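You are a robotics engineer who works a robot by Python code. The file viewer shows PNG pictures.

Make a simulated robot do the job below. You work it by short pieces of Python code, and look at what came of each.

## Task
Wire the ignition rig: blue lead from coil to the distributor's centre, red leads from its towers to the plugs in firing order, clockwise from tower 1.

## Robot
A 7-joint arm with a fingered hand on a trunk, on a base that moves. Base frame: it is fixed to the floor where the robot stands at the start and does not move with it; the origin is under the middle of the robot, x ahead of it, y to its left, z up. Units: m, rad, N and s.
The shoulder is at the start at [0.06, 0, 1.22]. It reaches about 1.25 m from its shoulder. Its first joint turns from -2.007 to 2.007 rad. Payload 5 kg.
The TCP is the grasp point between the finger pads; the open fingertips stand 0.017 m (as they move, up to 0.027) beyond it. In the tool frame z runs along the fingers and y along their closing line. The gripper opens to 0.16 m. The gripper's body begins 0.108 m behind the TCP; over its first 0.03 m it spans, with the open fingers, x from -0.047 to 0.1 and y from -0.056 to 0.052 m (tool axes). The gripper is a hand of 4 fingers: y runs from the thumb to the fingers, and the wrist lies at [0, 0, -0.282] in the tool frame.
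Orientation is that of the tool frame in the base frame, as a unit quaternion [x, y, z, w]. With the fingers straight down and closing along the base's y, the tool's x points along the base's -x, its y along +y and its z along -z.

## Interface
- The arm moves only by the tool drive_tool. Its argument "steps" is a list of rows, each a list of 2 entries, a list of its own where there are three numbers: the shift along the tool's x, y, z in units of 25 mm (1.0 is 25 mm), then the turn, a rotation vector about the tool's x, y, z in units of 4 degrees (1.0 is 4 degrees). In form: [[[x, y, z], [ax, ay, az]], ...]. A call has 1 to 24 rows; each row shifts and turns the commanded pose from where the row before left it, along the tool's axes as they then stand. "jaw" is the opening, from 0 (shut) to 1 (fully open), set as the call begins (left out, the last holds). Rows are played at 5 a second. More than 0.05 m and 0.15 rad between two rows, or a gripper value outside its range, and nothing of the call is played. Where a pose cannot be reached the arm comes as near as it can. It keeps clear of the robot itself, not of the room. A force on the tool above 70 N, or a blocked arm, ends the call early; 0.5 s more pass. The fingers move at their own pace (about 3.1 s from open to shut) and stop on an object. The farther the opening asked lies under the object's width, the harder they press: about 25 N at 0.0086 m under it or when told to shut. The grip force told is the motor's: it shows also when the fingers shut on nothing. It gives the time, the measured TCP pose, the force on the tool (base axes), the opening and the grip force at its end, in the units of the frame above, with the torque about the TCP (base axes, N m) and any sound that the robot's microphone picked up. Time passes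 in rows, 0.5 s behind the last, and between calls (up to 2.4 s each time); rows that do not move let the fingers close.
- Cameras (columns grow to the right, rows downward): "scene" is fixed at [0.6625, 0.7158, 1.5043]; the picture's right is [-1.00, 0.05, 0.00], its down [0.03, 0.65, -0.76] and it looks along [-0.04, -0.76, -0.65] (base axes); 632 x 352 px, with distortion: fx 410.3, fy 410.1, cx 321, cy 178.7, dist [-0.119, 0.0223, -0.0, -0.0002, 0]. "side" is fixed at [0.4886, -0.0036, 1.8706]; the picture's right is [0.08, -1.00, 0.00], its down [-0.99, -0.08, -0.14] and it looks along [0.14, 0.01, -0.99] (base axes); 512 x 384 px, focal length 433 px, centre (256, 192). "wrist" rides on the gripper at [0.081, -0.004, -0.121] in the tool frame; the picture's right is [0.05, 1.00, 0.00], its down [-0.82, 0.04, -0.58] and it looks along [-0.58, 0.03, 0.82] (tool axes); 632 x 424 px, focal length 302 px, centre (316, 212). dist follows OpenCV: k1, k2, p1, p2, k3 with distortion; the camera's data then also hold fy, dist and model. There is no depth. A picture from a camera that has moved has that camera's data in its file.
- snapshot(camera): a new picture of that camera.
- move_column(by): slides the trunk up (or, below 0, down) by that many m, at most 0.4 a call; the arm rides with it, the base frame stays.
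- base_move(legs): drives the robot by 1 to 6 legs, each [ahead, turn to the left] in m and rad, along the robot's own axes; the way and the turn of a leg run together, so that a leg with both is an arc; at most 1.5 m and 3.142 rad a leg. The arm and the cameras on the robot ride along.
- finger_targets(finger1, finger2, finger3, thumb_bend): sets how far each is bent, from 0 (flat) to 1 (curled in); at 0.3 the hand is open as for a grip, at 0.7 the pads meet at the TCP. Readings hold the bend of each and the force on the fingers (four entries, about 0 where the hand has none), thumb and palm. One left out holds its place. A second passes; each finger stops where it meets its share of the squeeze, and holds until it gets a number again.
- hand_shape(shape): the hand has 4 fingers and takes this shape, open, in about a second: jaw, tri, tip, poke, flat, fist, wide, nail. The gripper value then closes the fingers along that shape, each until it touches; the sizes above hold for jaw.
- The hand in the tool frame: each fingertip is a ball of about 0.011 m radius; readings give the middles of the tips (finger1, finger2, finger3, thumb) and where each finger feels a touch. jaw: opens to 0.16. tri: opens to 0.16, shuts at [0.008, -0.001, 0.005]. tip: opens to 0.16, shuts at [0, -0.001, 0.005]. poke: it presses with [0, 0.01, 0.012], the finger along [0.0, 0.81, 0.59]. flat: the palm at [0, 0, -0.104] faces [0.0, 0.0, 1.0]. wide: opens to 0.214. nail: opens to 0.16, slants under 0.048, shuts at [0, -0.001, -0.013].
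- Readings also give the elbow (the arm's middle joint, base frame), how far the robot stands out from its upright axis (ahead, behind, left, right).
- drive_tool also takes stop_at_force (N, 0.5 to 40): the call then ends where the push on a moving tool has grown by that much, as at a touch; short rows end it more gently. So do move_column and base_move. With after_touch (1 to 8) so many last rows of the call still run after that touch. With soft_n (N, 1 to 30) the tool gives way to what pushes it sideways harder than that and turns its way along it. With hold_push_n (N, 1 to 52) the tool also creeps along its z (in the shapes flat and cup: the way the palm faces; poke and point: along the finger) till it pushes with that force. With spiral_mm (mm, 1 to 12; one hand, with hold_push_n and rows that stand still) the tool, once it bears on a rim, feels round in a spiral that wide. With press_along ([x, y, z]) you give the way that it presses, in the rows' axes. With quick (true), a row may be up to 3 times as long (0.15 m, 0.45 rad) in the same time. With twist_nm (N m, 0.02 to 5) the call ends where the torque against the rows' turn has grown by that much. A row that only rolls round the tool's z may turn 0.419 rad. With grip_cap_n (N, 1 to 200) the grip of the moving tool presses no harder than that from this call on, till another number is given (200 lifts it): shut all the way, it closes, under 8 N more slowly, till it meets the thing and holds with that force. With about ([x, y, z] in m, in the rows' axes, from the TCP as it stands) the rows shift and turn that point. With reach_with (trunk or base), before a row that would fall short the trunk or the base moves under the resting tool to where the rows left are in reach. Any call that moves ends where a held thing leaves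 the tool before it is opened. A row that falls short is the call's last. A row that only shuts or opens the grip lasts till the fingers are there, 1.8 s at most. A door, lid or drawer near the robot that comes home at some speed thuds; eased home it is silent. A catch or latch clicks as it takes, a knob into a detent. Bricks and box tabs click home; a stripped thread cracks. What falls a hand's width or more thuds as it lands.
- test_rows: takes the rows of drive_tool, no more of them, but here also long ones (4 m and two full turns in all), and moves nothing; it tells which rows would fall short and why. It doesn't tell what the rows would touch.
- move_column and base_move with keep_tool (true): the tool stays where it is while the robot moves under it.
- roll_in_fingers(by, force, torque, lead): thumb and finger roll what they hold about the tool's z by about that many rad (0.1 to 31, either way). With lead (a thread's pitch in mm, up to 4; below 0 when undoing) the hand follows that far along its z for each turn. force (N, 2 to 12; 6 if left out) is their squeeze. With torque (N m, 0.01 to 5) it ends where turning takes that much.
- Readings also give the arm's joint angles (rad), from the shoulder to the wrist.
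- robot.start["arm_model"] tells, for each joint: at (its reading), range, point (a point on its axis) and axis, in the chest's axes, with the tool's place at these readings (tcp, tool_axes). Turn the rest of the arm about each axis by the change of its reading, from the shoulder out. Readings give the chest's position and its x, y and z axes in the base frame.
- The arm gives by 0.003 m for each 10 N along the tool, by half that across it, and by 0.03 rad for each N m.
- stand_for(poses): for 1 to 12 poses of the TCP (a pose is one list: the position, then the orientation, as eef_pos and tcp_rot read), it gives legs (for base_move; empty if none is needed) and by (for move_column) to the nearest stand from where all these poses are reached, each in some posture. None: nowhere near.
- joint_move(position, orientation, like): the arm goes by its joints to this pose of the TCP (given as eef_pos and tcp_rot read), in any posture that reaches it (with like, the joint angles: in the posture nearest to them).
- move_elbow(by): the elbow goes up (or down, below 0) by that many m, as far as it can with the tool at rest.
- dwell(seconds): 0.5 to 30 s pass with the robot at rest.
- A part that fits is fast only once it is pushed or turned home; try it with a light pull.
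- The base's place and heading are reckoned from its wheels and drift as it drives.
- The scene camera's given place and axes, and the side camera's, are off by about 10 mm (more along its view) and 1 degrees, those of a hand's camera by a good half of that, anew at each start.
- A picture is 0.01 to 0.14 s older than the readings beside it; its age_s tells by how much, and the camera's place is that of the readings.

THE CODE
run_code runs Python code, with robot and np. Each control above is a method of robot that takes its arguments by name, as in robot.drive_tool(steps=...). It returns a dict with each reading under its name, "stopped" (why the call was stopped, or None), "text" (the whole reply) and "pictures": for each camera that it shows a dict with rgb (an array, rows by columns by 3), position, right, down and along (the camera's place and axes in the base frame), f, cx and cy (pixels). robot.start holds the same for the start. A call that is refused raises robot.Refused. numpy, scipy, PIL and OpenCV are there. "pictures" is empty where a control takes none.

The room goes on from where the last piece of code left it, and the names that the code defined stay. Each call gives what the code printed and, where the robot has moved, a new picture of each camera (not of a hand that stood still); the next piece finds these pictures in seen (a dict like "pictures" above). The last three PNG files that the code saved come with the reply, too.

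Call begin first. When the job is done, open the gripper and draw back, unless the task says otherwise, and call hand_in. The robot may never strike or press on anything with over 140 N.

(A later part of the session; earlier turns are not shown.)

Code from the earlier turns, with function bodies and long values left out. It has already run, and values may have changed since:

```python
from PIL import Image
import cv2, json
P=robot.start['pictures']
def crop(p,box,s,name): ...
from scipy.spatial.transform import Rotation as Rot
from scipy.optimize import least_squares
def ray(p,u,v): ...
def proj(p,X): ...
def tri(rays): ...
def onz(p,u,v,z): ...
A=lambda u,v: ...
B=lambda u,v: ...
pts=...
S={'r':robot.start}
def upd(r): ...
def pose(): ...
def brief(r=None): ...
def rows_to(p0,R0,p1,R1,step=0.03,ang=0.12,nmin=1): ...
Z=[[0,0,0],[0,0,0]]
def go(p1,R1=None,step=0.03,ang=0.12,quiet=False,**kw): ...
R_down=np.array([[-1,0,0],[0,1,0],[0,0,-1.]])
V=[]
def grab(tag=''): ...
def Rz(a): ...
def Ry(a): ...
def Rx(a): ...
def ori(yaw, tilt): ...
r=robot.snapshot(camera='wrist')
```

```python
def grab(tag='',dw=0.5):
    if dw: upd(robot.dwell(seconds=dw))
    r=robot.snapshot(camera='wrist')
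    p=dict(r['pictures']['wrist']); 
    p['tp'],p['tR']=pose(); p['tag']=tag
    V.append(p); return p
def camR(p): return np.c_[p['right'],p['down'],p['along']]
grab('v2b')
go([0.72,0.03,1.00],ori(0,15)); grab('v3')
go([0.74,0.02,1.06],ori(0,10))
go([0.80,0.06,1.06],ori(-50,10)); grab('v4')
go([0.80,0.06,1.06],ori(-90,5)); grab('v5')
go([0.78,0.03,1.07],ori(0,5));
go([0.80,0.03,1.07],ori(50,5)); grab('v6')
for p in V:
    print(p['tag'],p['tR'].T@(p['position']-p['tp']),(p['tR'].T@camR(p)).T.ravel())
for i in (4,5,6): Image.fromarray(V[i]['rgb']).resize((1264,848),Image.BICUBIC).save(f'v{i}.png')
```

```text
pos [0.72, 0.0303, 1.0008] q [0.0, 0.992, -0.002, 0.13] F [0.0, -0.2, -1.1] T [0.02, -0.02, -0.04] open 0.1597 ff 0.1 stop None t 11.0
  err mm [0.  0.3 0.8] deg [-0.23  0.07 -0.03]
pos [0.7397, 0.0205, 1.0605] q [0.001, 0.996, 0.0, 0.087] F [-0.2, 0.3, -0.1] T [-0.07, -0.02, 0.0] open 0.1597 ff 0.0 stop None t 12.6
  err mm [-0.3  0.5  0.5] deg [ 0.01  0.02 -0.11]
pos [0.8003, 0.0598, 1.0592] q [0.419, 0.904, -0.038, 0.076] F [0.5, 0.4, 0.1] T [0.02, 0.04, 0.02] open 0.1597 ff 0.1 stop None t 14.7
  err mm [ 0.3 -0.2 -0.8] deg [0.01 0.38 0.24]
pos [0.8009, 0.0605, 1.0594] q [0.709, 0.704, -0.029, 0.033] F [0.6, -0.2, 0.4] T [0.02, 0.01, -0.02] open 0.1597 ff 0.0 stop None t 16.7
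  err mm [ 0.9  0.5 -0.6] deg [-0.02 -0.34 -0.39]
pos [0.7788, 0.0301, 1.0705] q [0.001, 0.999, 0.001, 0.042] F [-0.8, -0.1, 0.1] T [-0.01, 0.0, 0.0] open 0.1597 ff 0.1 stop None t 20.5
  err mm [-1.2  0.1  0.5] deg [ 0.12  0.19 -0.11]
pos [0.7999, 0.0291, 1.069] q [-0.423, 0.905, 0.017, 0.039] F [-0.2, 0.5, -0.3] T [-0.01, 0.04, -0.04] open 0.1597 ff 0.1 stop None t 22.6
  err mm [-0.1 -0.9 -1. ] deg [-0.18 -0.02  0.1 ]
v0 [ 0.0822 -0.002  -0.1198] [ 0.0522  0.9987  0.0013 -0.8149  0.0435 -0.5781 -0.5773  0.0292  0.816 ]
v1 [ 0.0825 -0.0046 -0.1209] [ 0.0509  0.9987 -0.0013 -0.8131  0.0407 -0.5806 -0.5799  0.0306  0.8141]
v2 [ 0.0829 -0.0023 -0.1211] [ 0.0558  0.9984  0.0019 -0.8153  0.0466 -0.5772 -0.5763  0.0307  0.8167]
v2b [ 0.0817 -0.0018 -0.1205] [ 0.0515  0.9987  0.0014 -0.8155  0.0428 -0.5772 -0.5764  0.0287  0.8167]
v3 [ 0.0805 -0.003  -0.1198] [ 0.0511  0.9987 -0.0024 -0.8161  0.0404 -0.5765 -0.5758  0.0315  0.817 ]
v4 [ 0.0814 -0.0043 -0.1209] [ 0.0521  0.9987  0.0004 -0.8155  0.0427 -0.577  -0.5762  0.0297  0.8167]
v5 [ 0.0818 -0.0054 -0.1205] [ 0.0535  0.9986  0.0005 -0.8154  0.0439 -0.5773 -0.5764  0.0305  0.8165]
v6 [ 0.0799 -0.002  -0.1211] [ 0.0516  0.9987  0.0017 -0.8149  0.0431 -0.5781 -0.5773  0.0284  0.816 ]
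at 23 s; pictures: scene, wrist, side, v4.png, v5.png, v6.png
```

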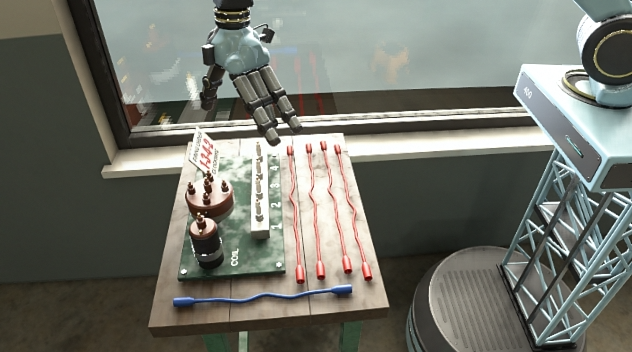

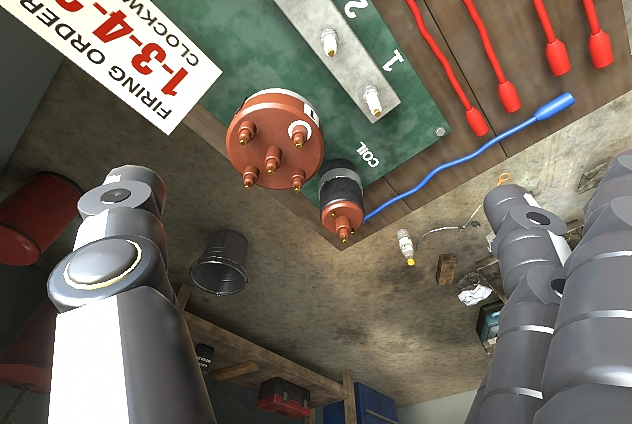

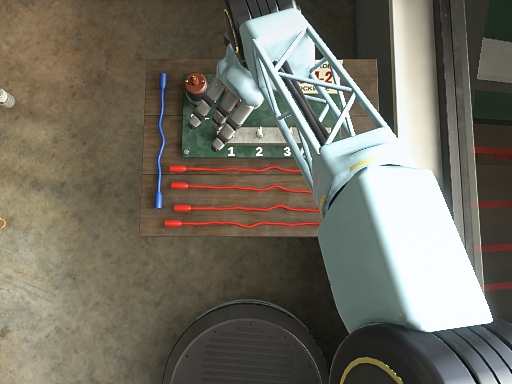

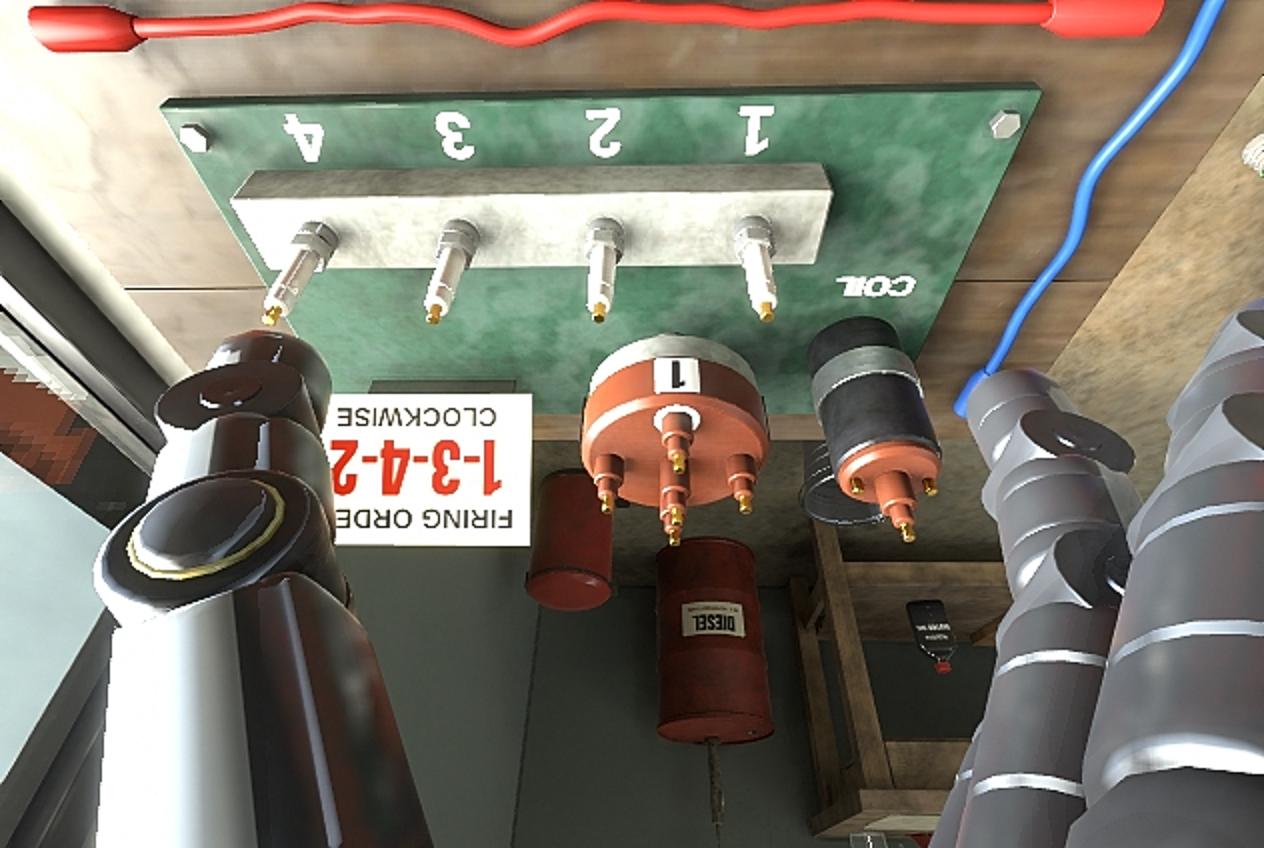

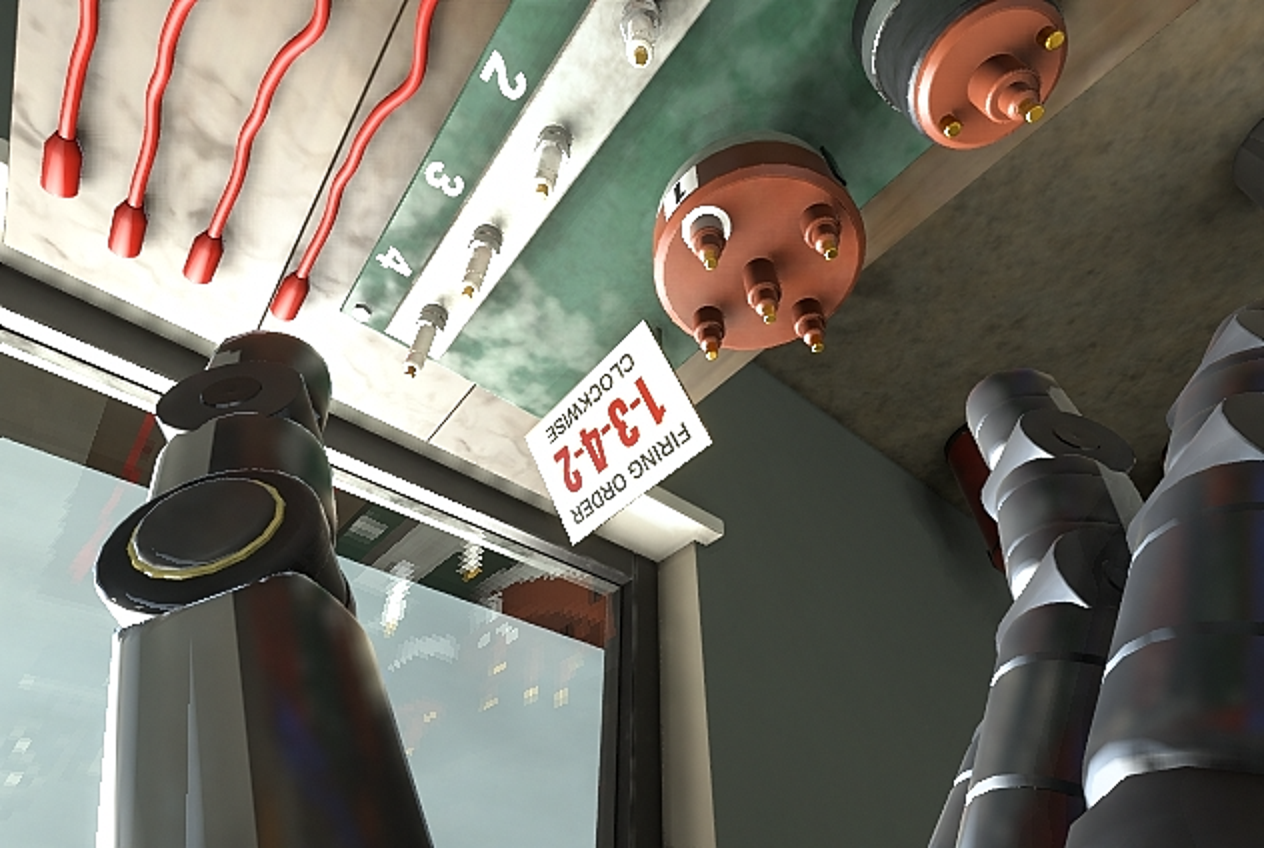

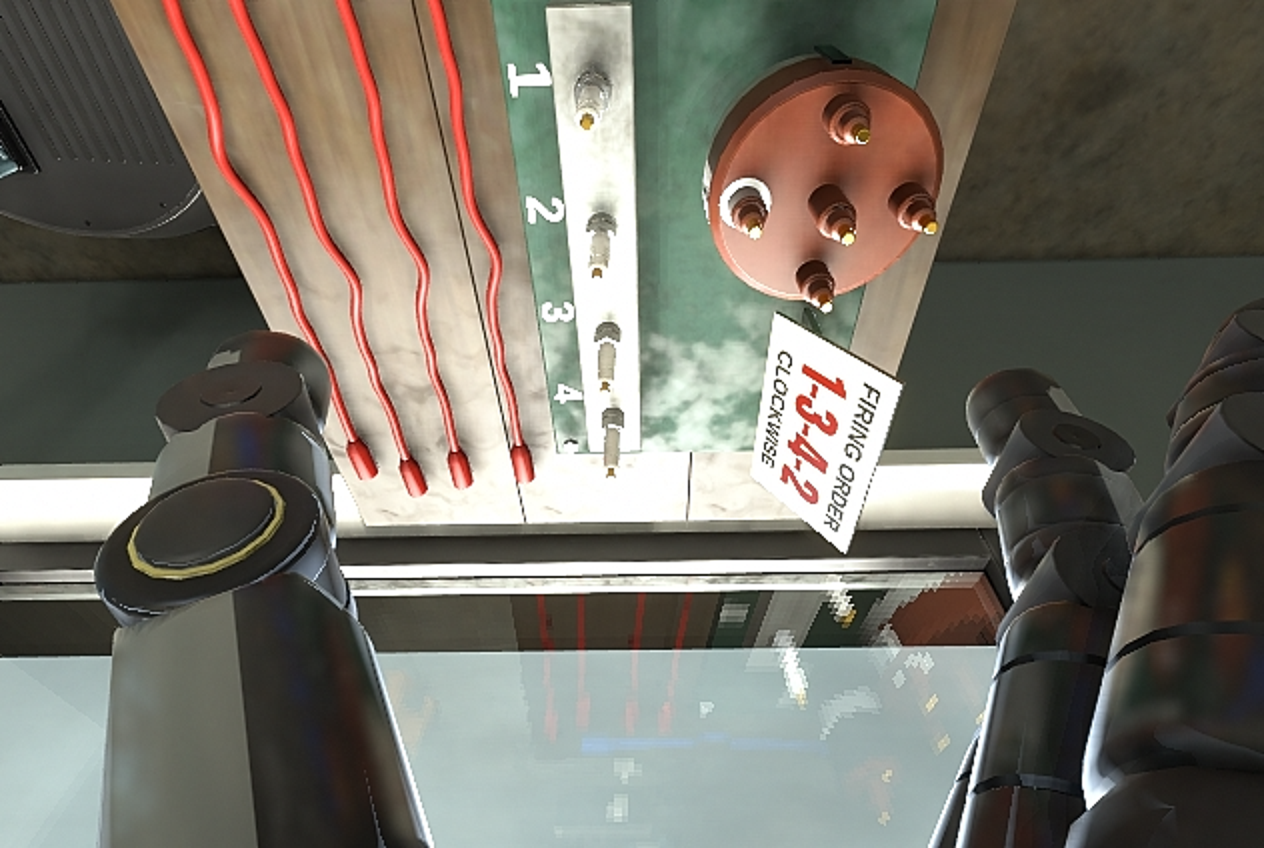

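```python
obs={1:dict(P4=(259,237),P3=(411,232),P2=(561,229),P1=(713,226),T1=(638,388),TR=(570,449),C=(639,459),TF=(640,497),TL=(709,446),coil=(871,464)),
3:dict(T1=(653,219),TR=(569,279),TL=(738,279),C=(652,294),TF=(652,326),coil=(932,312)),
4:dict(P4=(268,320),P3=(433,319),P2=(598,317),P1=(767,316),T1=(678,469),TR=(606,510),TL=(746,510),C=(676,522),TF=(674,542),coil=(908,538)),
5:dict(P1=(641,58),P2=(543,190),P3=(468,293),P4=(411,374),T1=(711,264),TL=(832,254),C=(770,318),TR=(712,355),TF=(818,347),coil=(1035,114)),
6:dict(P1=(586,125),P2=(597,274),P3=(605,387),P4=(611,473),T1=(754,232),TL=(864,136),C=(849,239),TF=(932,228),TR=(827,307)),
7:dict(T1=(598,276),TR=(482,284),C=(540,340),TF=(494,372),TL=(596,378),coil=(687,480),P1=(756,226),P2=(665,106))}
names=['coil','C','T1','TL','TF','TR','P1','P2','P3','P4']
X0={k:tri([ray(P['side'],*A(*pts[k][0])),ray(P['scene'],*B(*pts[k][1]))])[0] for k in names}
M0p=np.mean([p['tR'].T@(p['position']-p['tp']) for p in V if p['tag'] not in('v1','v2')],0)
M0R=Rot.from_matrix([p['tR'].T@camR(p) for p in V if p['tag'] not in('v1','v2')]).mean().as_matrix()
print(M0p,M0R.T)
def toolpose(p):
    # average of the two noisy readings of the tool pose
    Rc=Rot.from_matrix(camR(p)@M0R.T); pc=p['position']-Rc.as_matrix()@M0p
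    if p['tag'] in('v1','v2'): return pc,Rc.as_matrix()
    Rm=Rot.concatenate([Rc,Rot.from_matrix(p['tR'])]).mean().as_matrix()
    return (pc+p['tp'])/2,Rm
CAL={'dp':np.zeros(3),'dr':np.zeros(3),'f':301.6}
def mkcam(tp,tR,cal=None):
    cal=cal or CAL
    R=tR@M0R@Rot.from_rotvec(cal['dr']).as_matrix()
    return dict(position=tp+tR@(M0p+cal['dp']),right=R[:,0],down=R[:,1],along=R[:,2],f=cal['f'],cx=316.,cy=212.)
def cam(p):
    c=mkcam(*toolpose(p)); c['rgb']=p['rgb']; return c
def BA(obs,sig=0.5):
    vi=list(obs); TP={i:toolpose(V[i]) for i in vi}
    nm=sorted({k for o in obs.values() for k in o})
    def un(x):
        cal={'dp':x[:3],'dr':x[3:6],'f':301.6}
        X={k:x[6+3*j:9+3*j] for j,k in enumerate(nm)}
        o=6+3*len(nm); D={i:x[o+6*j:o+6*j+6] for j,i in enumerate(vi)}
        return cal,X,D
    def res(x):
        cal,X,D=un(x); r=[cal['dp']/0.005,cal['dr']/0.01]
        for i in vi:
            c=mkcam(TP[i][0]+D[i][:3],TP[i][1]@Rot.from_rotvec(D[i][3:]).as_matrix(),cal)
            r+= [D[i][:3]/0.0005,D[i][3:]/0.001]
            for k,uv in obs[i].items(): r.append((proj(c,X[k])-np.array(uv)/2)/sig)
        return np.concatenate(r)
    x0=np.r_[np.zeros(6),np.concatenate([X0[k] for k in nm]),np.zeros(6*len(vi))]
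    s=least_squares(res,x0,loss='soft_l1',x_scale=0.001)
    cal,X,D=un(s.x); cov=np.linalg.inv(s.jac.T@s.jac); sd=np.sqrt(np.diag(cov))
    print('cal',cal,'sd',sd[:6],'cost',s.cost)
    cams={}
    for i in vi:
        c=mkcam(TP[i][0]+D[i][:3],TP[i][1]@Rot.from_rotvec(D[i][3:]).as_matrix(),cal); c['rgb']=V[i]['rgb']; cams[i]=c
        print(i,D[i][:3]*1000,{k:tuple(np.round(proj(c,X[k])-np.array(uv)/2,1).tolist()) for k,uv in obs[i].items()})
    for j,k in enumerate(nm): print(k,X[k],sd[6+3*j:9+3*j]*1000)
    return cal,X,cams
cal,XP,cams=BA(obs)
def sheet(cams,XP,names,name,h=10,s=7):
    W=2*h*s; im=np.zeros((W*len(cams),W*len(names),3),np.uint8)
    for a,(i,c) in enumerate(cams.items()):
        for b,k in enumerate(names):
            u,v=proj(c,XP[k])
            M=np.array([[s,0,W/2-0.5-s*(u-0.5)],[0,s,W/2-0.5-s*(v-0.5)]])
            t=cv2.warpAffine(c['rgb'],M,(W,W),flags=cv2.INTER_CUBIC)
            cv2.drawMarker(t,(W//2,W//2),(0,0,255),cv2.MARKER_CROSS,10,1)
            im[a*W:(a+1)*W,b*W:(b+1)*W]=t
    Image.fromarray(im).save(name)
sheet(cams,XP,names,'a.png')
```

```text
[ 0.0812 -0.0031 -0.1204] [[ 0.052   0.9986  0.0005]
 [-0.8154  0.0427 -0.5774]
 [-0.5766  0.0297  0.8165]]
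cal {'dp': array([ 0.0016, -0.0068,  0.0038]), 'dr': array([-0.0214, -0.0036,  0.0017]), 'f': 301.6} sd [0.0015 0.0015 0.0021 0.0035 0.0053 0.0049] cost 41.16206533899914
1 [-0.1093  0.4252 -0.4817] {'P4': (0.0, -0.2), 'P3': (-0.0, 0.1), 'P2': (1.0, -0.0), 'P1': (-0.2, 0.2), 'T1': (0.1, 0.1), 'TR': (0.1, -0.0), 'C': (-0.0, -1.1), 'TF': (0.1, 0.4), 'TL': (0.1, 0.0), 'coil': (-0.3, -0.3)}
3 [-0.0476 -0.1234  0.031 ] {'T1': (-0.1, -0.2), 'TR': (-0.2, 0.3), 'TL': (0.1, 0.3), 'C': (-0.1, 0.1), 'TF': (0.2, -0.5), 'coil': (0.0, -0.0)}
4 [ 0.4876 -0.1839 -0.498 ] {'P4': (0.2, -0.1), 'P3': (0.4, -0.5), 'P2': (1.5, -0.1), 'P1': (-0.0, 0.7), 'T1': (-0.2, 0.2), 'TR': (-0.2, -0.1), 'TL': (-0.2, -0.2), 'C': (-0.5, 0.2), 'TF': (-0.5, 0.1), 'coil': (-0.2, -0.2)}
5 [-0.6376 -0.0691  0.0695] {'P1': (-0.2, -0.2), 'P2': (-0.0, 0.5), 'P3': (0.0, 0.3), 'P4': (-0.1, -0.0), 'T1': (-0.5, -0.8), 'TL': (0.1, -0.6), 'C': (-0.1, -0.0), 'TR': (0.2, -0.0), 'TF': (-0.2, -0.0), 'coil': (0.3, 0.4)}
6 [0.2533 0.0017 0.261 ] {'P1': (0.1, -0.5), 'P2': (-0.0, 0.2), 'P3': (-0.1, 0.3), 'P4': (0.5, 0.6), 'T1': (0.0, 0.0), 'TL': (-0.3, 0.1), 'C': (-0.0, -0.3), 'TF': (-0.0, -0.0), 'TR': (0.3, 0.0)}
7 [-0.0275  0.0353  0.5456] {'T1': (-0.3, 6.4), 'TR': (1.0, -0.5), 'C': (-0.1, 0.9), 'TF': (0.0, 0.3), 'TL': (-0.8, 0.3), 'coil': (1.3, 0.2), 'P1': (0.1, -0.9), 'P2': (-0.2, -0.9)}
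C [0.8813 0.0524 0.9383] [0.959  0.6377 2.01  ]
P1 [0.7743 0.0803 0.9022] [0.5522 0.6465 2.3443]
P2 [0.7791 0.0124 0.901 ] [0.5267 0.6433 2.2682]
P3 [ 0.784  -0.0574  0.9009] [0.7892 1.1442 2.399 ]
P4 [ 0.7896 -0.1281  0.9005] [1.1409 1.8285 2.4409]
T1 [0.8446 0.0501 0.9309] [0.6751 0.5355 2.0488]
TF [0.9169 0.0551 0.9309] [1.2987 0.7579 2.0963]
TL [0.8783 0.0887 0.9312] [0.9905 0.7493 2.0869]
TR [0.8839 0.0167 0.931 ] [1.0765 0.701  2.0864]
coil [0.8729 0.1667 0.9468] [1.2087 1.4015 2.089 ]
at 23 s; pictures: a.png
```

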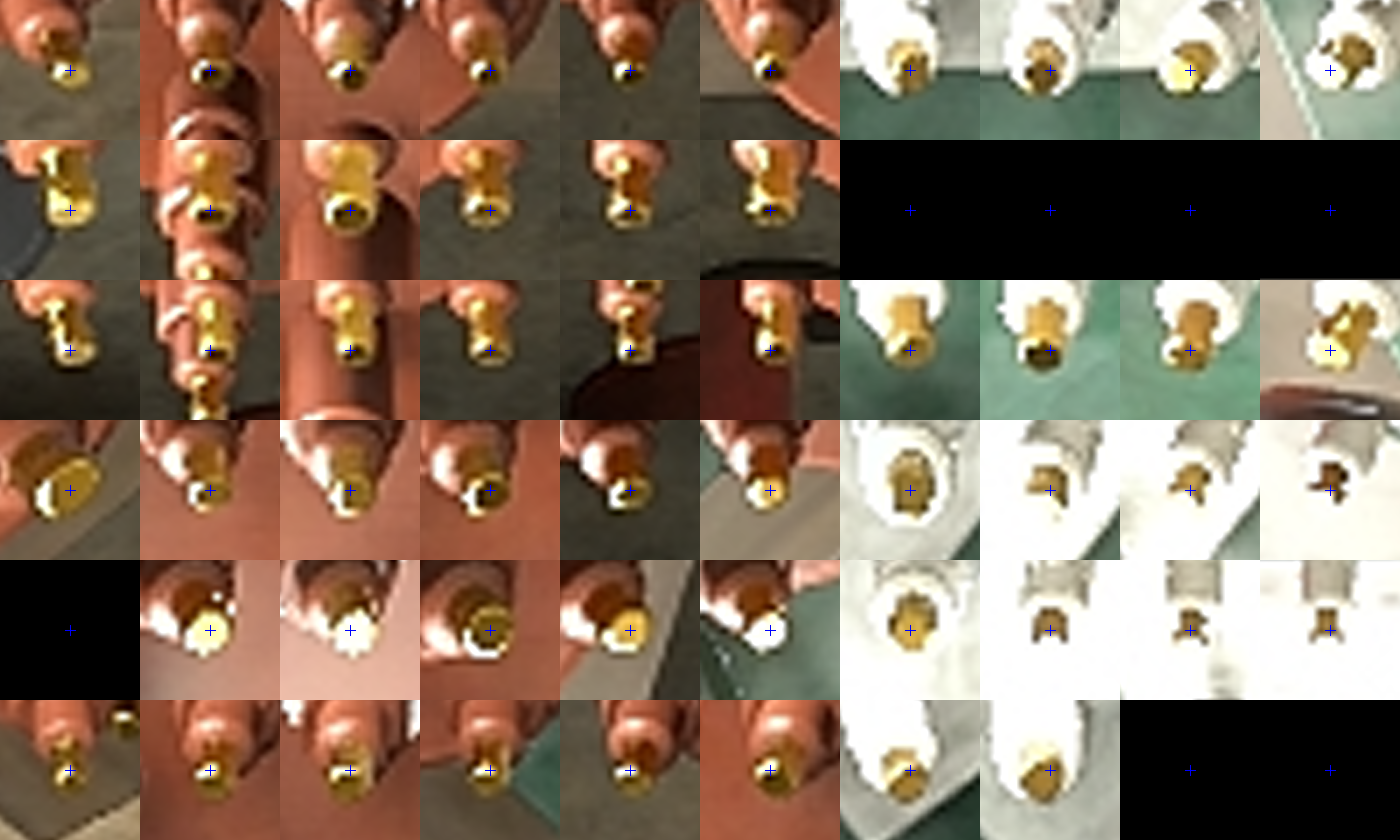

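```python
CAL=cal
obs[7]['T1']=tuple(proj(cams[7],XP['T1'])*2)
obs[1]['P2']=(562,229); obs[4]['P2']=(599,317)
go([0.68,0.32,1.12],ori(90,0))
r=upd(robot.drive_tool(steps=[Z]*8,jaw=0.018/0.16)); r=upd(robot.dwell(seconds=1.5))
print(r['text'])
a=robot.snapshot(camera='scene')['pictures']['scene']
u,v=proj(a,pose()[0]); print(u,v)
crop(a,(int(u-110),max(0,int(v-170)),int(u+130),int(v+40)),5,'a.png')
```

```text
pos [0.6797, 0.3212, 1.1223] q [0.709, -0.705, 0.002, 0.0] F [0.7, -0.3, 0.6] T [0.0, -0.03, 0.03] open 0.1597 ff 0.1 stop None t 25.7
  err mm [-0.3  1.2  2.3] deg [-0.16 -0.16  0.32]
clock: 31.5
eef_pos: [0.6799, 0.3212, 1.1219]
tcp_rot: [0.709, -0.705, 0.001, 0.0]
contact_force: [-0.4, -0.1, -0.4]
mean force: [0.02, 0.22, -0.09]
ft_torque: [-0.03, 0.01, 0.01]
opening: 0.0179
finger_force: 0.1
shape: tip
bend: [0.01, 0.66, 0.01, 0.66]
finger forces: [0.0, 0.0, 0.0, 0.1, 0.1, 0.0]
fingertips: [[0.0299, 0.1255, -0.0154], [0.0002, 0.0183, 0.0056], [-0.03, 0.1245, -0.0151], [0.0, -0.0222, 0.0036]]
joint angles: [0.12, 0.703, 0.888, 1.635, -0.6, 1.094, -2.21]
elbow: [0.4061, -0.0081, 1.5825]
trunk travel left (down, up): [-0.575, 0.415]
robot x, y, heading: [0.0003, -0.0031, 0.005]
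stands out: [0.755, 0.31, 0.386, 0.35]
chest position: [0.0005, -0.0012, 1.221]
chest axes: [[1.0, 0.0, -0.0001], [0.0, 1.0, -0.0002], [0.0001, 0.0002, 1.0]]
294.06958320780603 205.20016435127752
at 32 s; pictures: scene, wrist, side, a.png
```

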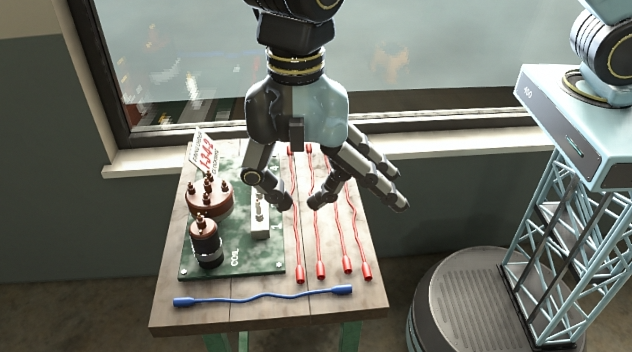

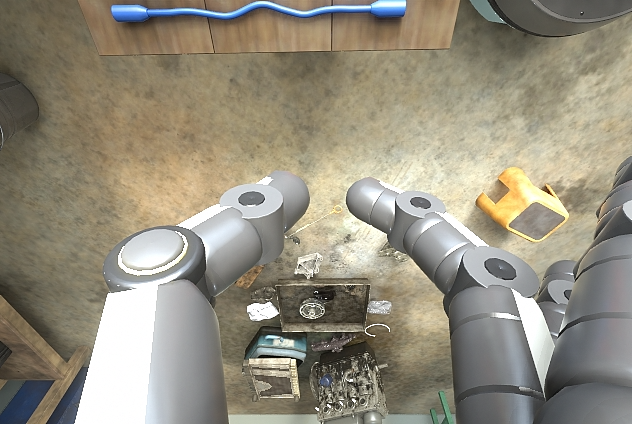

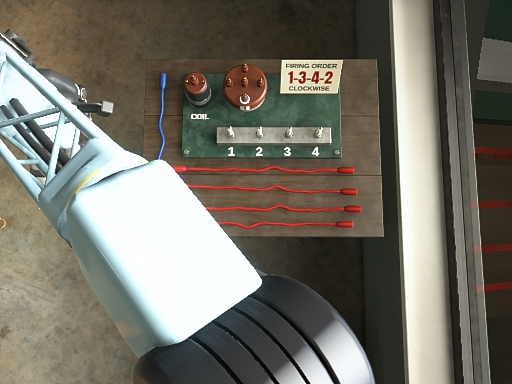

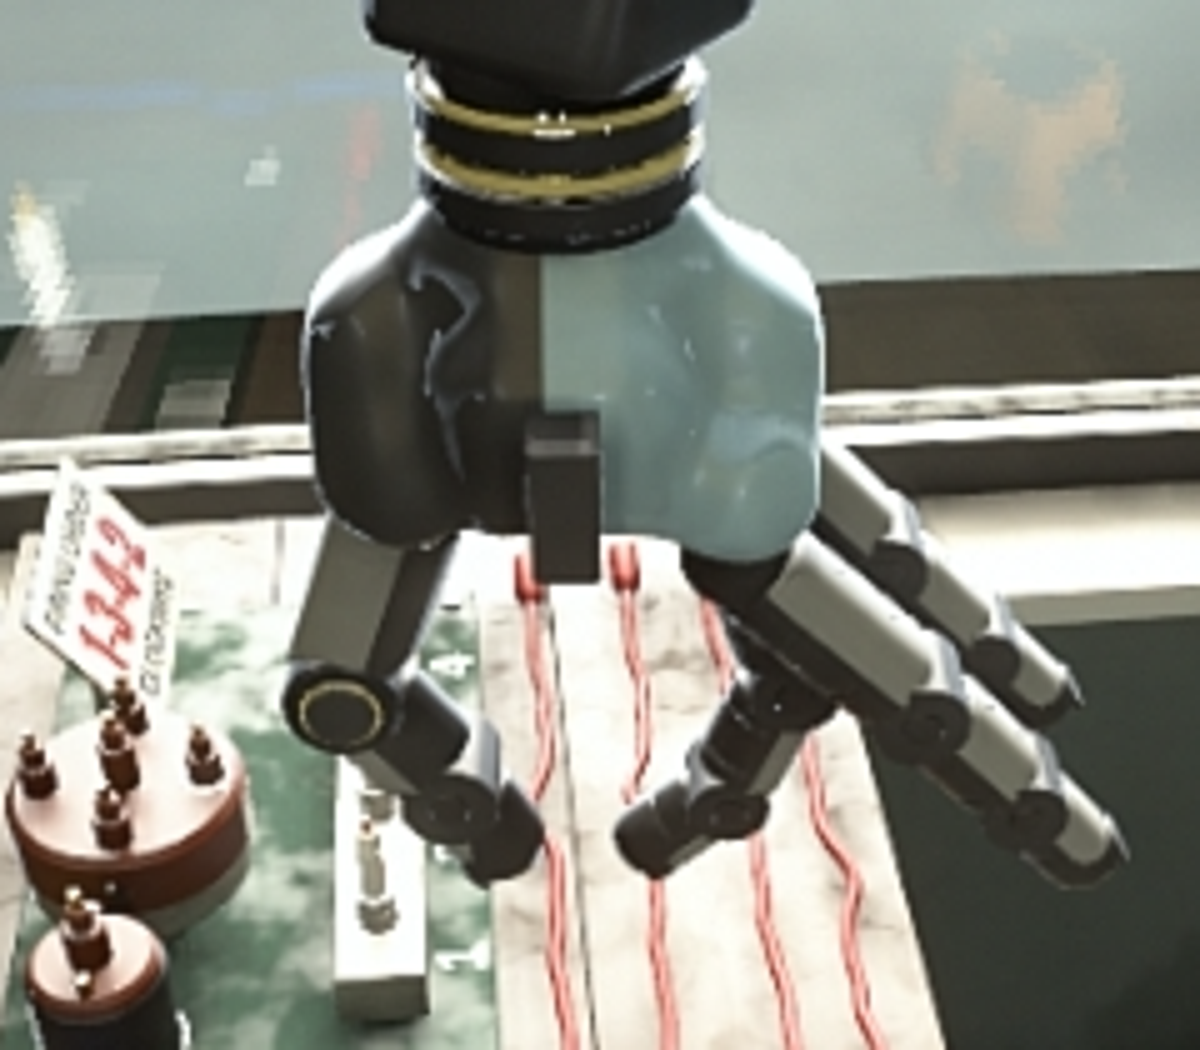

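```python
ct=mkcam(np.zeros(3),np.eye(3))
def onx(c,u,v,x):
    o,d=ray(c,u,v); return o+d*(x-o[0])/d[0]
for k,uv,x in [('f_dist',(420,204),0.011),('f_mid',(503,269),0.012),('t_dist',(251,199),0.013),('t_mid',(155,248),0.016)]:
    print(k,onx(ct,*uv,x))
print('tips',proj(ct,[[0,0.0195,0.006],[0,-0.0215,0.004]]))
w=dict(seen['wrist']); im=cv2.resize(w['rgb'][140:280,200:470],None,fx=5,fy=5,interpolation=cv2.INTER_CUBIC)
for X,rr in(([0,0.0195,0.006],0.0105),([0,-0.0215,0.004],0.0125)):
    u,v=proj(ct,X); d=np.linalg.norm(np.array(X)-ct['position'])
    cv2.circle(im,(int((u-200)*5),int((v-140)*5)),int(rr/d*301.6*5),(255,0,0),1)
Image.fromarray(im).save('a.png')
AM=robot.start['arm_model']
q0=np.array(AM['at']); QR=np.array(AM['range']); PT=np.array(AM['point']); AX=np.array(AM['axis']); AX/=np.linalg.norm(AX,axis=1)[:,None]
def fk(q,chest=None):
    R=np.eye(3);t=np.zeros(3); P_=[];A_=[]
    for i in range(7):
        P_.append(R@PT[i]+t);A_.append(R@AX[i])
        Ri=Rot.from_rotvec(AX[i]*(q[i]-q0[i])).as_matrix()
        t=t+R@(PT[i]-Ri@PT[i]); R=R@Ri
    c=np.array(S['r']['chest position']) if chest is None else np.array(chest)
    return R@np.array(AM['tcp'])+t+c,R@np.array(AM['tool_axes']).T,np.array(P_)+c,np.array(A_)
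print(fk(np.array(S['r']['joint angles']))[:2],pose())
print(np.linalg.norm(PT[3]-PT[1]),np.linalg.norm(PT[5]-PT[3]))
go([0.72,0.30,1.05],ori(0,0)); grab('b1')
go([0.86,0.27,1.03],ori(0,-20)); grab('b2')
for i,n in ((-2,'b.png'),(-1,'c.png')): Image.fromarray(V[i]['rgb']).resize((1264,848),Image.BICUBIC).save(n)
```

```text
f_dist [ 0.011   0.0379 -0.0106]
f_mid [ 0.012   0.0548 -0.048 ]
t_dist [ 0.013  -0.0332 -0.015 ]
t_mid [ 0.016  -0.0567 -0.0483]
tips [[368.0567 201.3936]
 [284.3257 200.2293]]
(array([0.6789, 0.3202, 1.1241]), array([[ 0.0041, -1.    ,  0.0027],
       [-1.    , -0.0041,  0.0019],
       [-0.0018, -0.0027, -1.    ]])) (array([0.6799, 0.3212, 1.1219]), array([[ 0.0057, -1.    ,  0.0014],
       [-1.    , -0.0057, -0.0014],
       [ 0.0014, -0.0014, -1.    ]]))
0.5010824682624607 0.46281056599866
pos [0.7201, 0.3, 1.0505] q [0.001, 1.0, 0.002, -0.001] F [0.5, -0.3, -0.3] T [0.0, 0.02, 0.03] open 0.0179 ff 0.0 stop None t 34.8
  err mm [0.1 0.  0.5] deg [ 0.23  0.11 -0.11]
pos [0.8594, 0.2693, 1.0292] q [0.0, 0.985, 0.001, -0.172] F [-0.1, -0.1, 0.5] T [-0.03, -0.07, 0.02] open 0.0179 ff 0.0 stop None t 36.8
  err mm [-0.6 -0.7 -0.8] deg [ 0.11 -0.19 -0.02]
at 37 s; pictures: scene, wrist, side, a.png, b.png, c.png
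```

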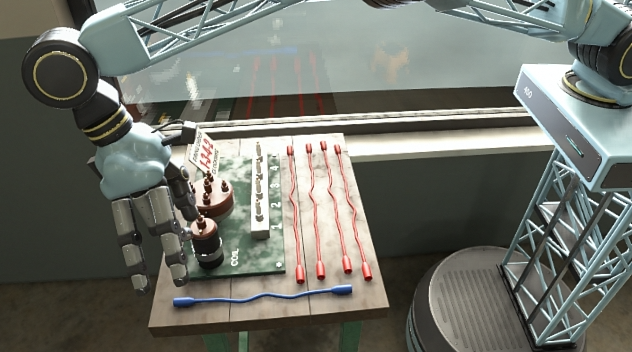

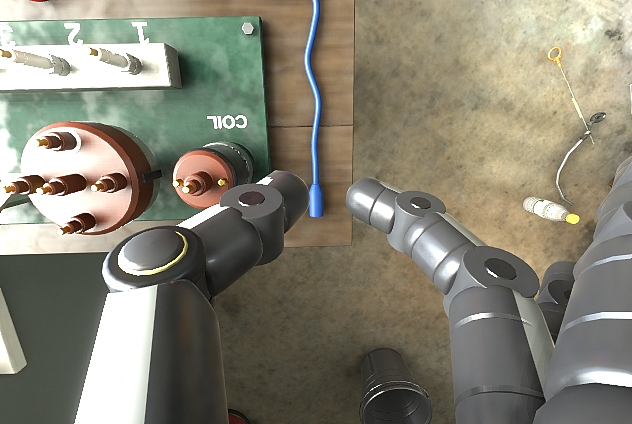

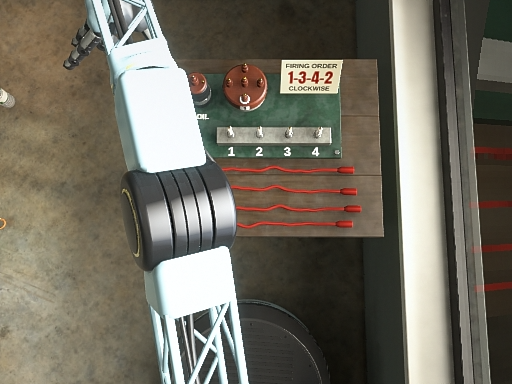

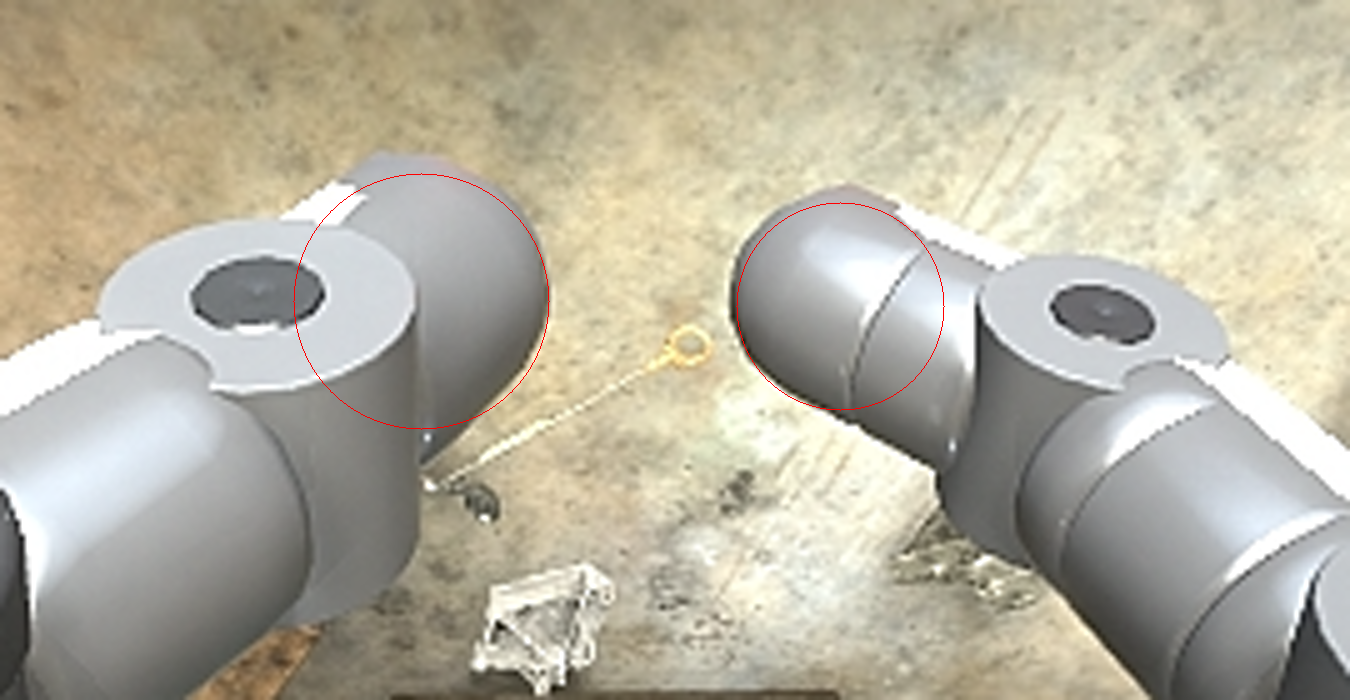

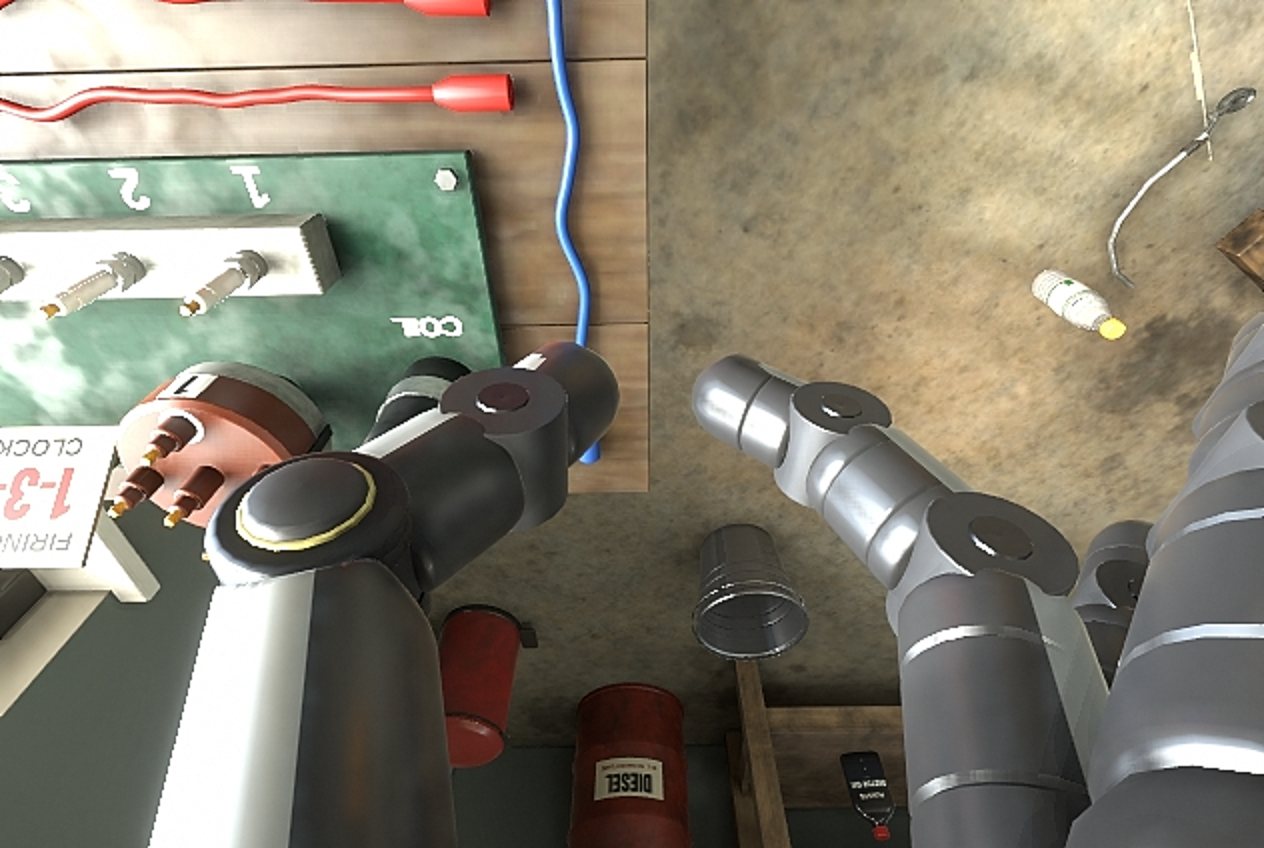

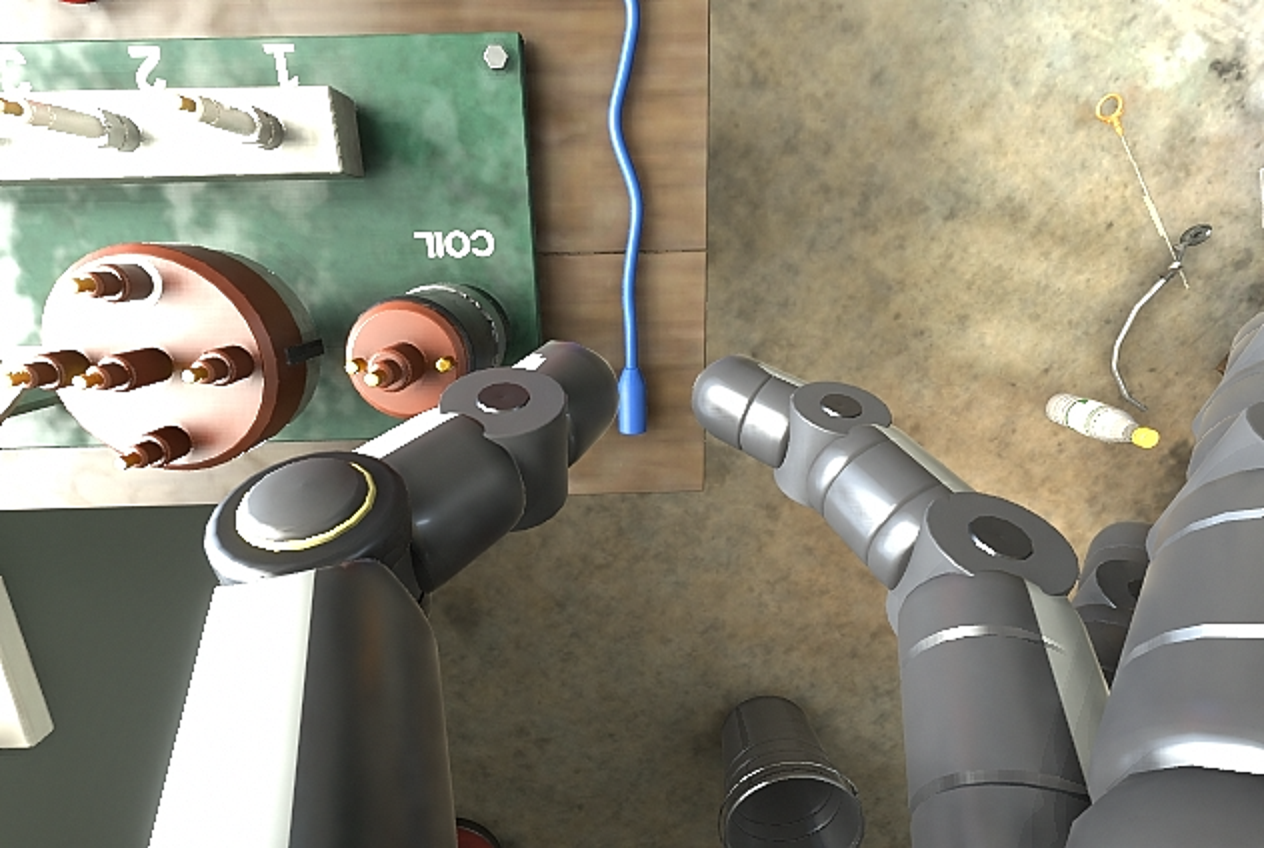

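```python
obs[8]=dict(P1=(185,311),P2=(45,314),T1=(148,459),TL=(169,522),boltNL=(446,179),tFL=(648,491),s1L=(646,59),s2L=(647,323))
obs[9]=dict(P1=(182,104),T1=(77,286),TR=(9,380),C=(78,381),TL=(188,375),TF=(124,462),coil=(372,380),boltNL=(495,57),bNL=(519,33),tFL=(704,490),s2L=(706,251))
obs[1].update(boltNL=(909,101),boltNR=(217,118),tFL=(967,449),s2L=(1035,264),s2R=(130,282),sLL=(504,368),sUL=(494,512),bNL=(934,75),bNR=(192,92))
obs[4].update(boltNL=(1004,124),boltNR=(193,138),bNL=(1041,90),bNR=(160,107),s2R=(123,289),sLL=(532,394),sUL=(528,545))
obs[3].update(sLL=(478,140),sUL=(486,331),sLR=(196,143),sUR=(219,329),tFL=(1046,221))
obs[5].update(sLL=(644,321),sUL=(712,442),sUR=(573,545),sLR=(525,437),s2R=(428,441),tNR=(5,246))
obs[6].update(sLL=(778,314),sUL=(902,384),sUR=(845,552),sLR=(750,473),s2R=(688,519),tNR=(366,526))
del obs[8]['s1L']
X0.update(XP)
for k in {k for o in obs.values() for k in o}-set(X0):
    X0[k]=tri([ray(cam(V[i]),*(np.array(o[k])/2)) for i,o in obs.items() if k in o])[0]
cal,XP,cams=BA(obs); CAL=cal
ct=mkcam(np.zeros(3),np.eye(3)); print('tips',proj(ct,[[0,0.0195,0.006],[0,-0.0215,0.004]]))
crop(V[8],(205,25,275,65),14,'a.png'); crop(V[9],(296,172,336,227),14,'b.png')
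```

```text
cal {'dp': array([ 0.0007, -0.0055,  0.0026]), 'dr': array([-0.0146, -0.009 ,  0.0029]), 'f': 301.6} sd [0.0008 0.0007 0.0013 0.0026 0.0023 0.0021] cost 144.58617755292087
1 [-0.022   0.6879 -0.2438] {'P4': (0.2, -0.3), 'P3': (0.2, 0.1), 'P2': (0.7, 0.1), 'P1': (-0.1, 0.3), 'T1': (0.2, 0.2), 'TR': (0.1, -0.1), 'C': (-0.1, -1.0), 'TF': (0.1, 0.4), 'TL': (0.0, 0.3), 'coil': (-0.3, 0.0), 'boltNL': (-0.2, -0.1), 'boltNR': (0.1, 0.0), 'tFL': (-0.0, -0.0), 's2L': (0.2, 0.0), 's2R': (-0.9, 0.1), 'sLL': (-0.5, 0.2), 'sUL': (-0.2, -0.7), 'bNL': (0.0, -0.9), 'bNR': (0.5, 0.0)}
3 [ 0.156  -0.2212 -0.1387] {'T1': (-0.0, -0.7), 'TR': (-0.1, 0.1), 'TL': (-0.0, 0.6), 'C': (-0.2, 0.3), 'TF': (0.2, -0.7), 'coil': (-0.1, -0.2), 'sLL': (0.0, 0.7), 'sUL': (0.1, -0.3), 'sLR': (-0.1, 0.1), 'sUR': (0.1, -0.0), 'tFL': (-0.0, 0.0)}
4 [ 0.0054 -0.0588 -0.2803] {'P4': (0.4, -0.3), 'P3': (0.5, -0.9), 'P2': (1.1, -0.0), 'P1': (-0.1, 0.0), 'T1': (-0.2, -0.3), 'TR': (-0.1, -0.2), 'TL': (-0.1, 0.4), 'C': (-0.4, 0.6), 'TF': (-0.4, 0.0), 'coil': (-0.2, -0.1), 'boltNL': (0.2, -0.0), 'boltNR': (-0.1, 0.0), 'bNL': (-0.0, 0.2), 'bNR': (-0.4, 0.0), 's2R': (0.2, 0.1), 'sLL': (-0.7, -0.1), 'sUL': (0.4, 0.2)}
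5 [-0.4147 -0.1452 -0.0859] {'P1': (0.1, -0.3), 'P2': (-0.1, 0.8), 'P3': (-0.1, 0.7), 'P4': (-0.3, 0.7), 'T1': (0.1, -0.9), 'TL': (-0.2, -0.3), 'C': (-0.5, 0.3), 'TR': (0.2, 0.1), 'TF': (-0.2, 0.0), 'coil': (0.2, 0.1), 'sLL': (0.3, -0.6), 'sUL': (0.0, 0.1), 'sUR': (0.0, -0.4), 'sLR': (0.1, -0.6), 's2R': (0.1, -0.3), 'tNR': (0.0, -0.0)}
6 [ 0.1865 -0.0609  0.2775] {'P1': (0.5, -1.0), 'P2': (-0.0, 0.5), 'P3': (0.0, 0.8), 'P4': (0.5, 1.5), 'T1': (0.7, -0.7), 'TL': (-0.7, 0.3), 'C': (-0.6, -0.1), 'TF': (-0.2, -0.3), 'TR': (0.3, -0.1), 'sLL': (-0.9, -1.3), 'sUL': (0.2, 0.4), 'sUR': (0.1, 0.5), 'sLR': (0.0, 0.3), 's2R': (-0.1, -0.3), 'tNR': (0.0, 0.0)}
7 [0.0026 0.2437 0.5803] {'T1': (-0.5, 0.2), 'TR': (1.2, -0.5), 'C': (0.2, 1.1), 'TF': (0.1, 0.2), 'TL': (-0.7, 0.6), 'coil': (1.0, 0.6), 'P1': (-0.2, -0.6), 'P2': (-0.1, -0.5)}
8 [-0.1772  0.1801 -0.6451] {'P1': (0.3, 0.0), 'P2': (0.2, -0.3), 'T1': (-1.1, 0.6), 'TL': (36.2, -5.3), 'boltNL': (-0.8, 0.1), 'tFL': (0.3, 0.1), 's2L': (-0.1, -0.3)}
9 [ 0.1887 -0.445   1.1085] {'P1': (-1.1, -1.0), 'T1': (-0.3, -0.2), 'TR': (-0.2, 0.3), 'C': (1.4, 0.2), 'TL': (0.2, -0.2), 'TF': (-0.2, 0.3), 'coil': (0.0, -0.1), 'boltNL': (0.4, 0.2), 'bNL': (-0.0, 0.2), 'tFL': (-0.2, -0.1), 's2L': (-0.1, 0.3)}
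C [0.8811 0.0522 0.9383] [0.5613 0.5128 1.271 ]
P1 [0.7745 0.081  0.9005] [0.4372 0.4613 1.299 ]
P2 [0.7787 0.0125 0.9007] [0.4463 0.5417 1.3215]
P3 [ 0.7835 -0.0579  0.9   ] [0.6098 0.7951 1.7461]
P4 [ 0.7888 -0.129   0.8999] [0.8397 1.0861 1.6729]
T1 [0.8455 0.0503 0.9292] [0.4857 0.4734 1.2326]
TF [0.9175 0.0548 0.9296] [0.5978 0.5426 1.2558]
TL [0.8784 0.0886 0.931 ] [0.5329 0.4972 1.2491]
TR [0.884  0.0165 0.9301] [0.5807 0.5342 1.2208]
bNL [0.7176 0.2008 0.8094] [0.6774 0.6792 1.5608]
bNR [ 0.7438 -0.1956  0.8093] [1.1444 2.0704 2.8529]
boltNL [0.7304 0.1895 0.8142] [0.6032 0.6787 1.5239]
boltNR [ 0.7552 -0.184   0.8141] [1.1851 1.9201 2.7833]
coil [0.8741 0.1672 0.9457] [0.5636 0.5504 1.2465]
s2L [0.8224 0.3085 0.7968] [0.8682 0.87   1.8998]
s2R [ 0.8606 -0.2875  0.8003] [1.391  2.2364 2.4965]
sLL [ 0.8845 -0.0325  0.8514] [1.2702 0.8174 1.9243]
sLR [ 0.892  -0.1706  0.8532] [1.3416 1.7186 1.9328]
sUL [ 0.9351 -0.0289  0.9258] [0.9975 0.7363 1.3933]
sUR [ 0.9443 -0.1684  0.9259] [1.4257 1.6225 1.5303]
tFL [0.9733 0.3186 0.7998] [1.1371 1.1211 1.9062]
tNR [ 0.5637 -0.2927  0.8159] [4.345  9.8276 8.2109]
tips [[366.8953 200.2956]
 [283.3766 199.1938]]
at 37 s; pictures: a.png, b.png
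```

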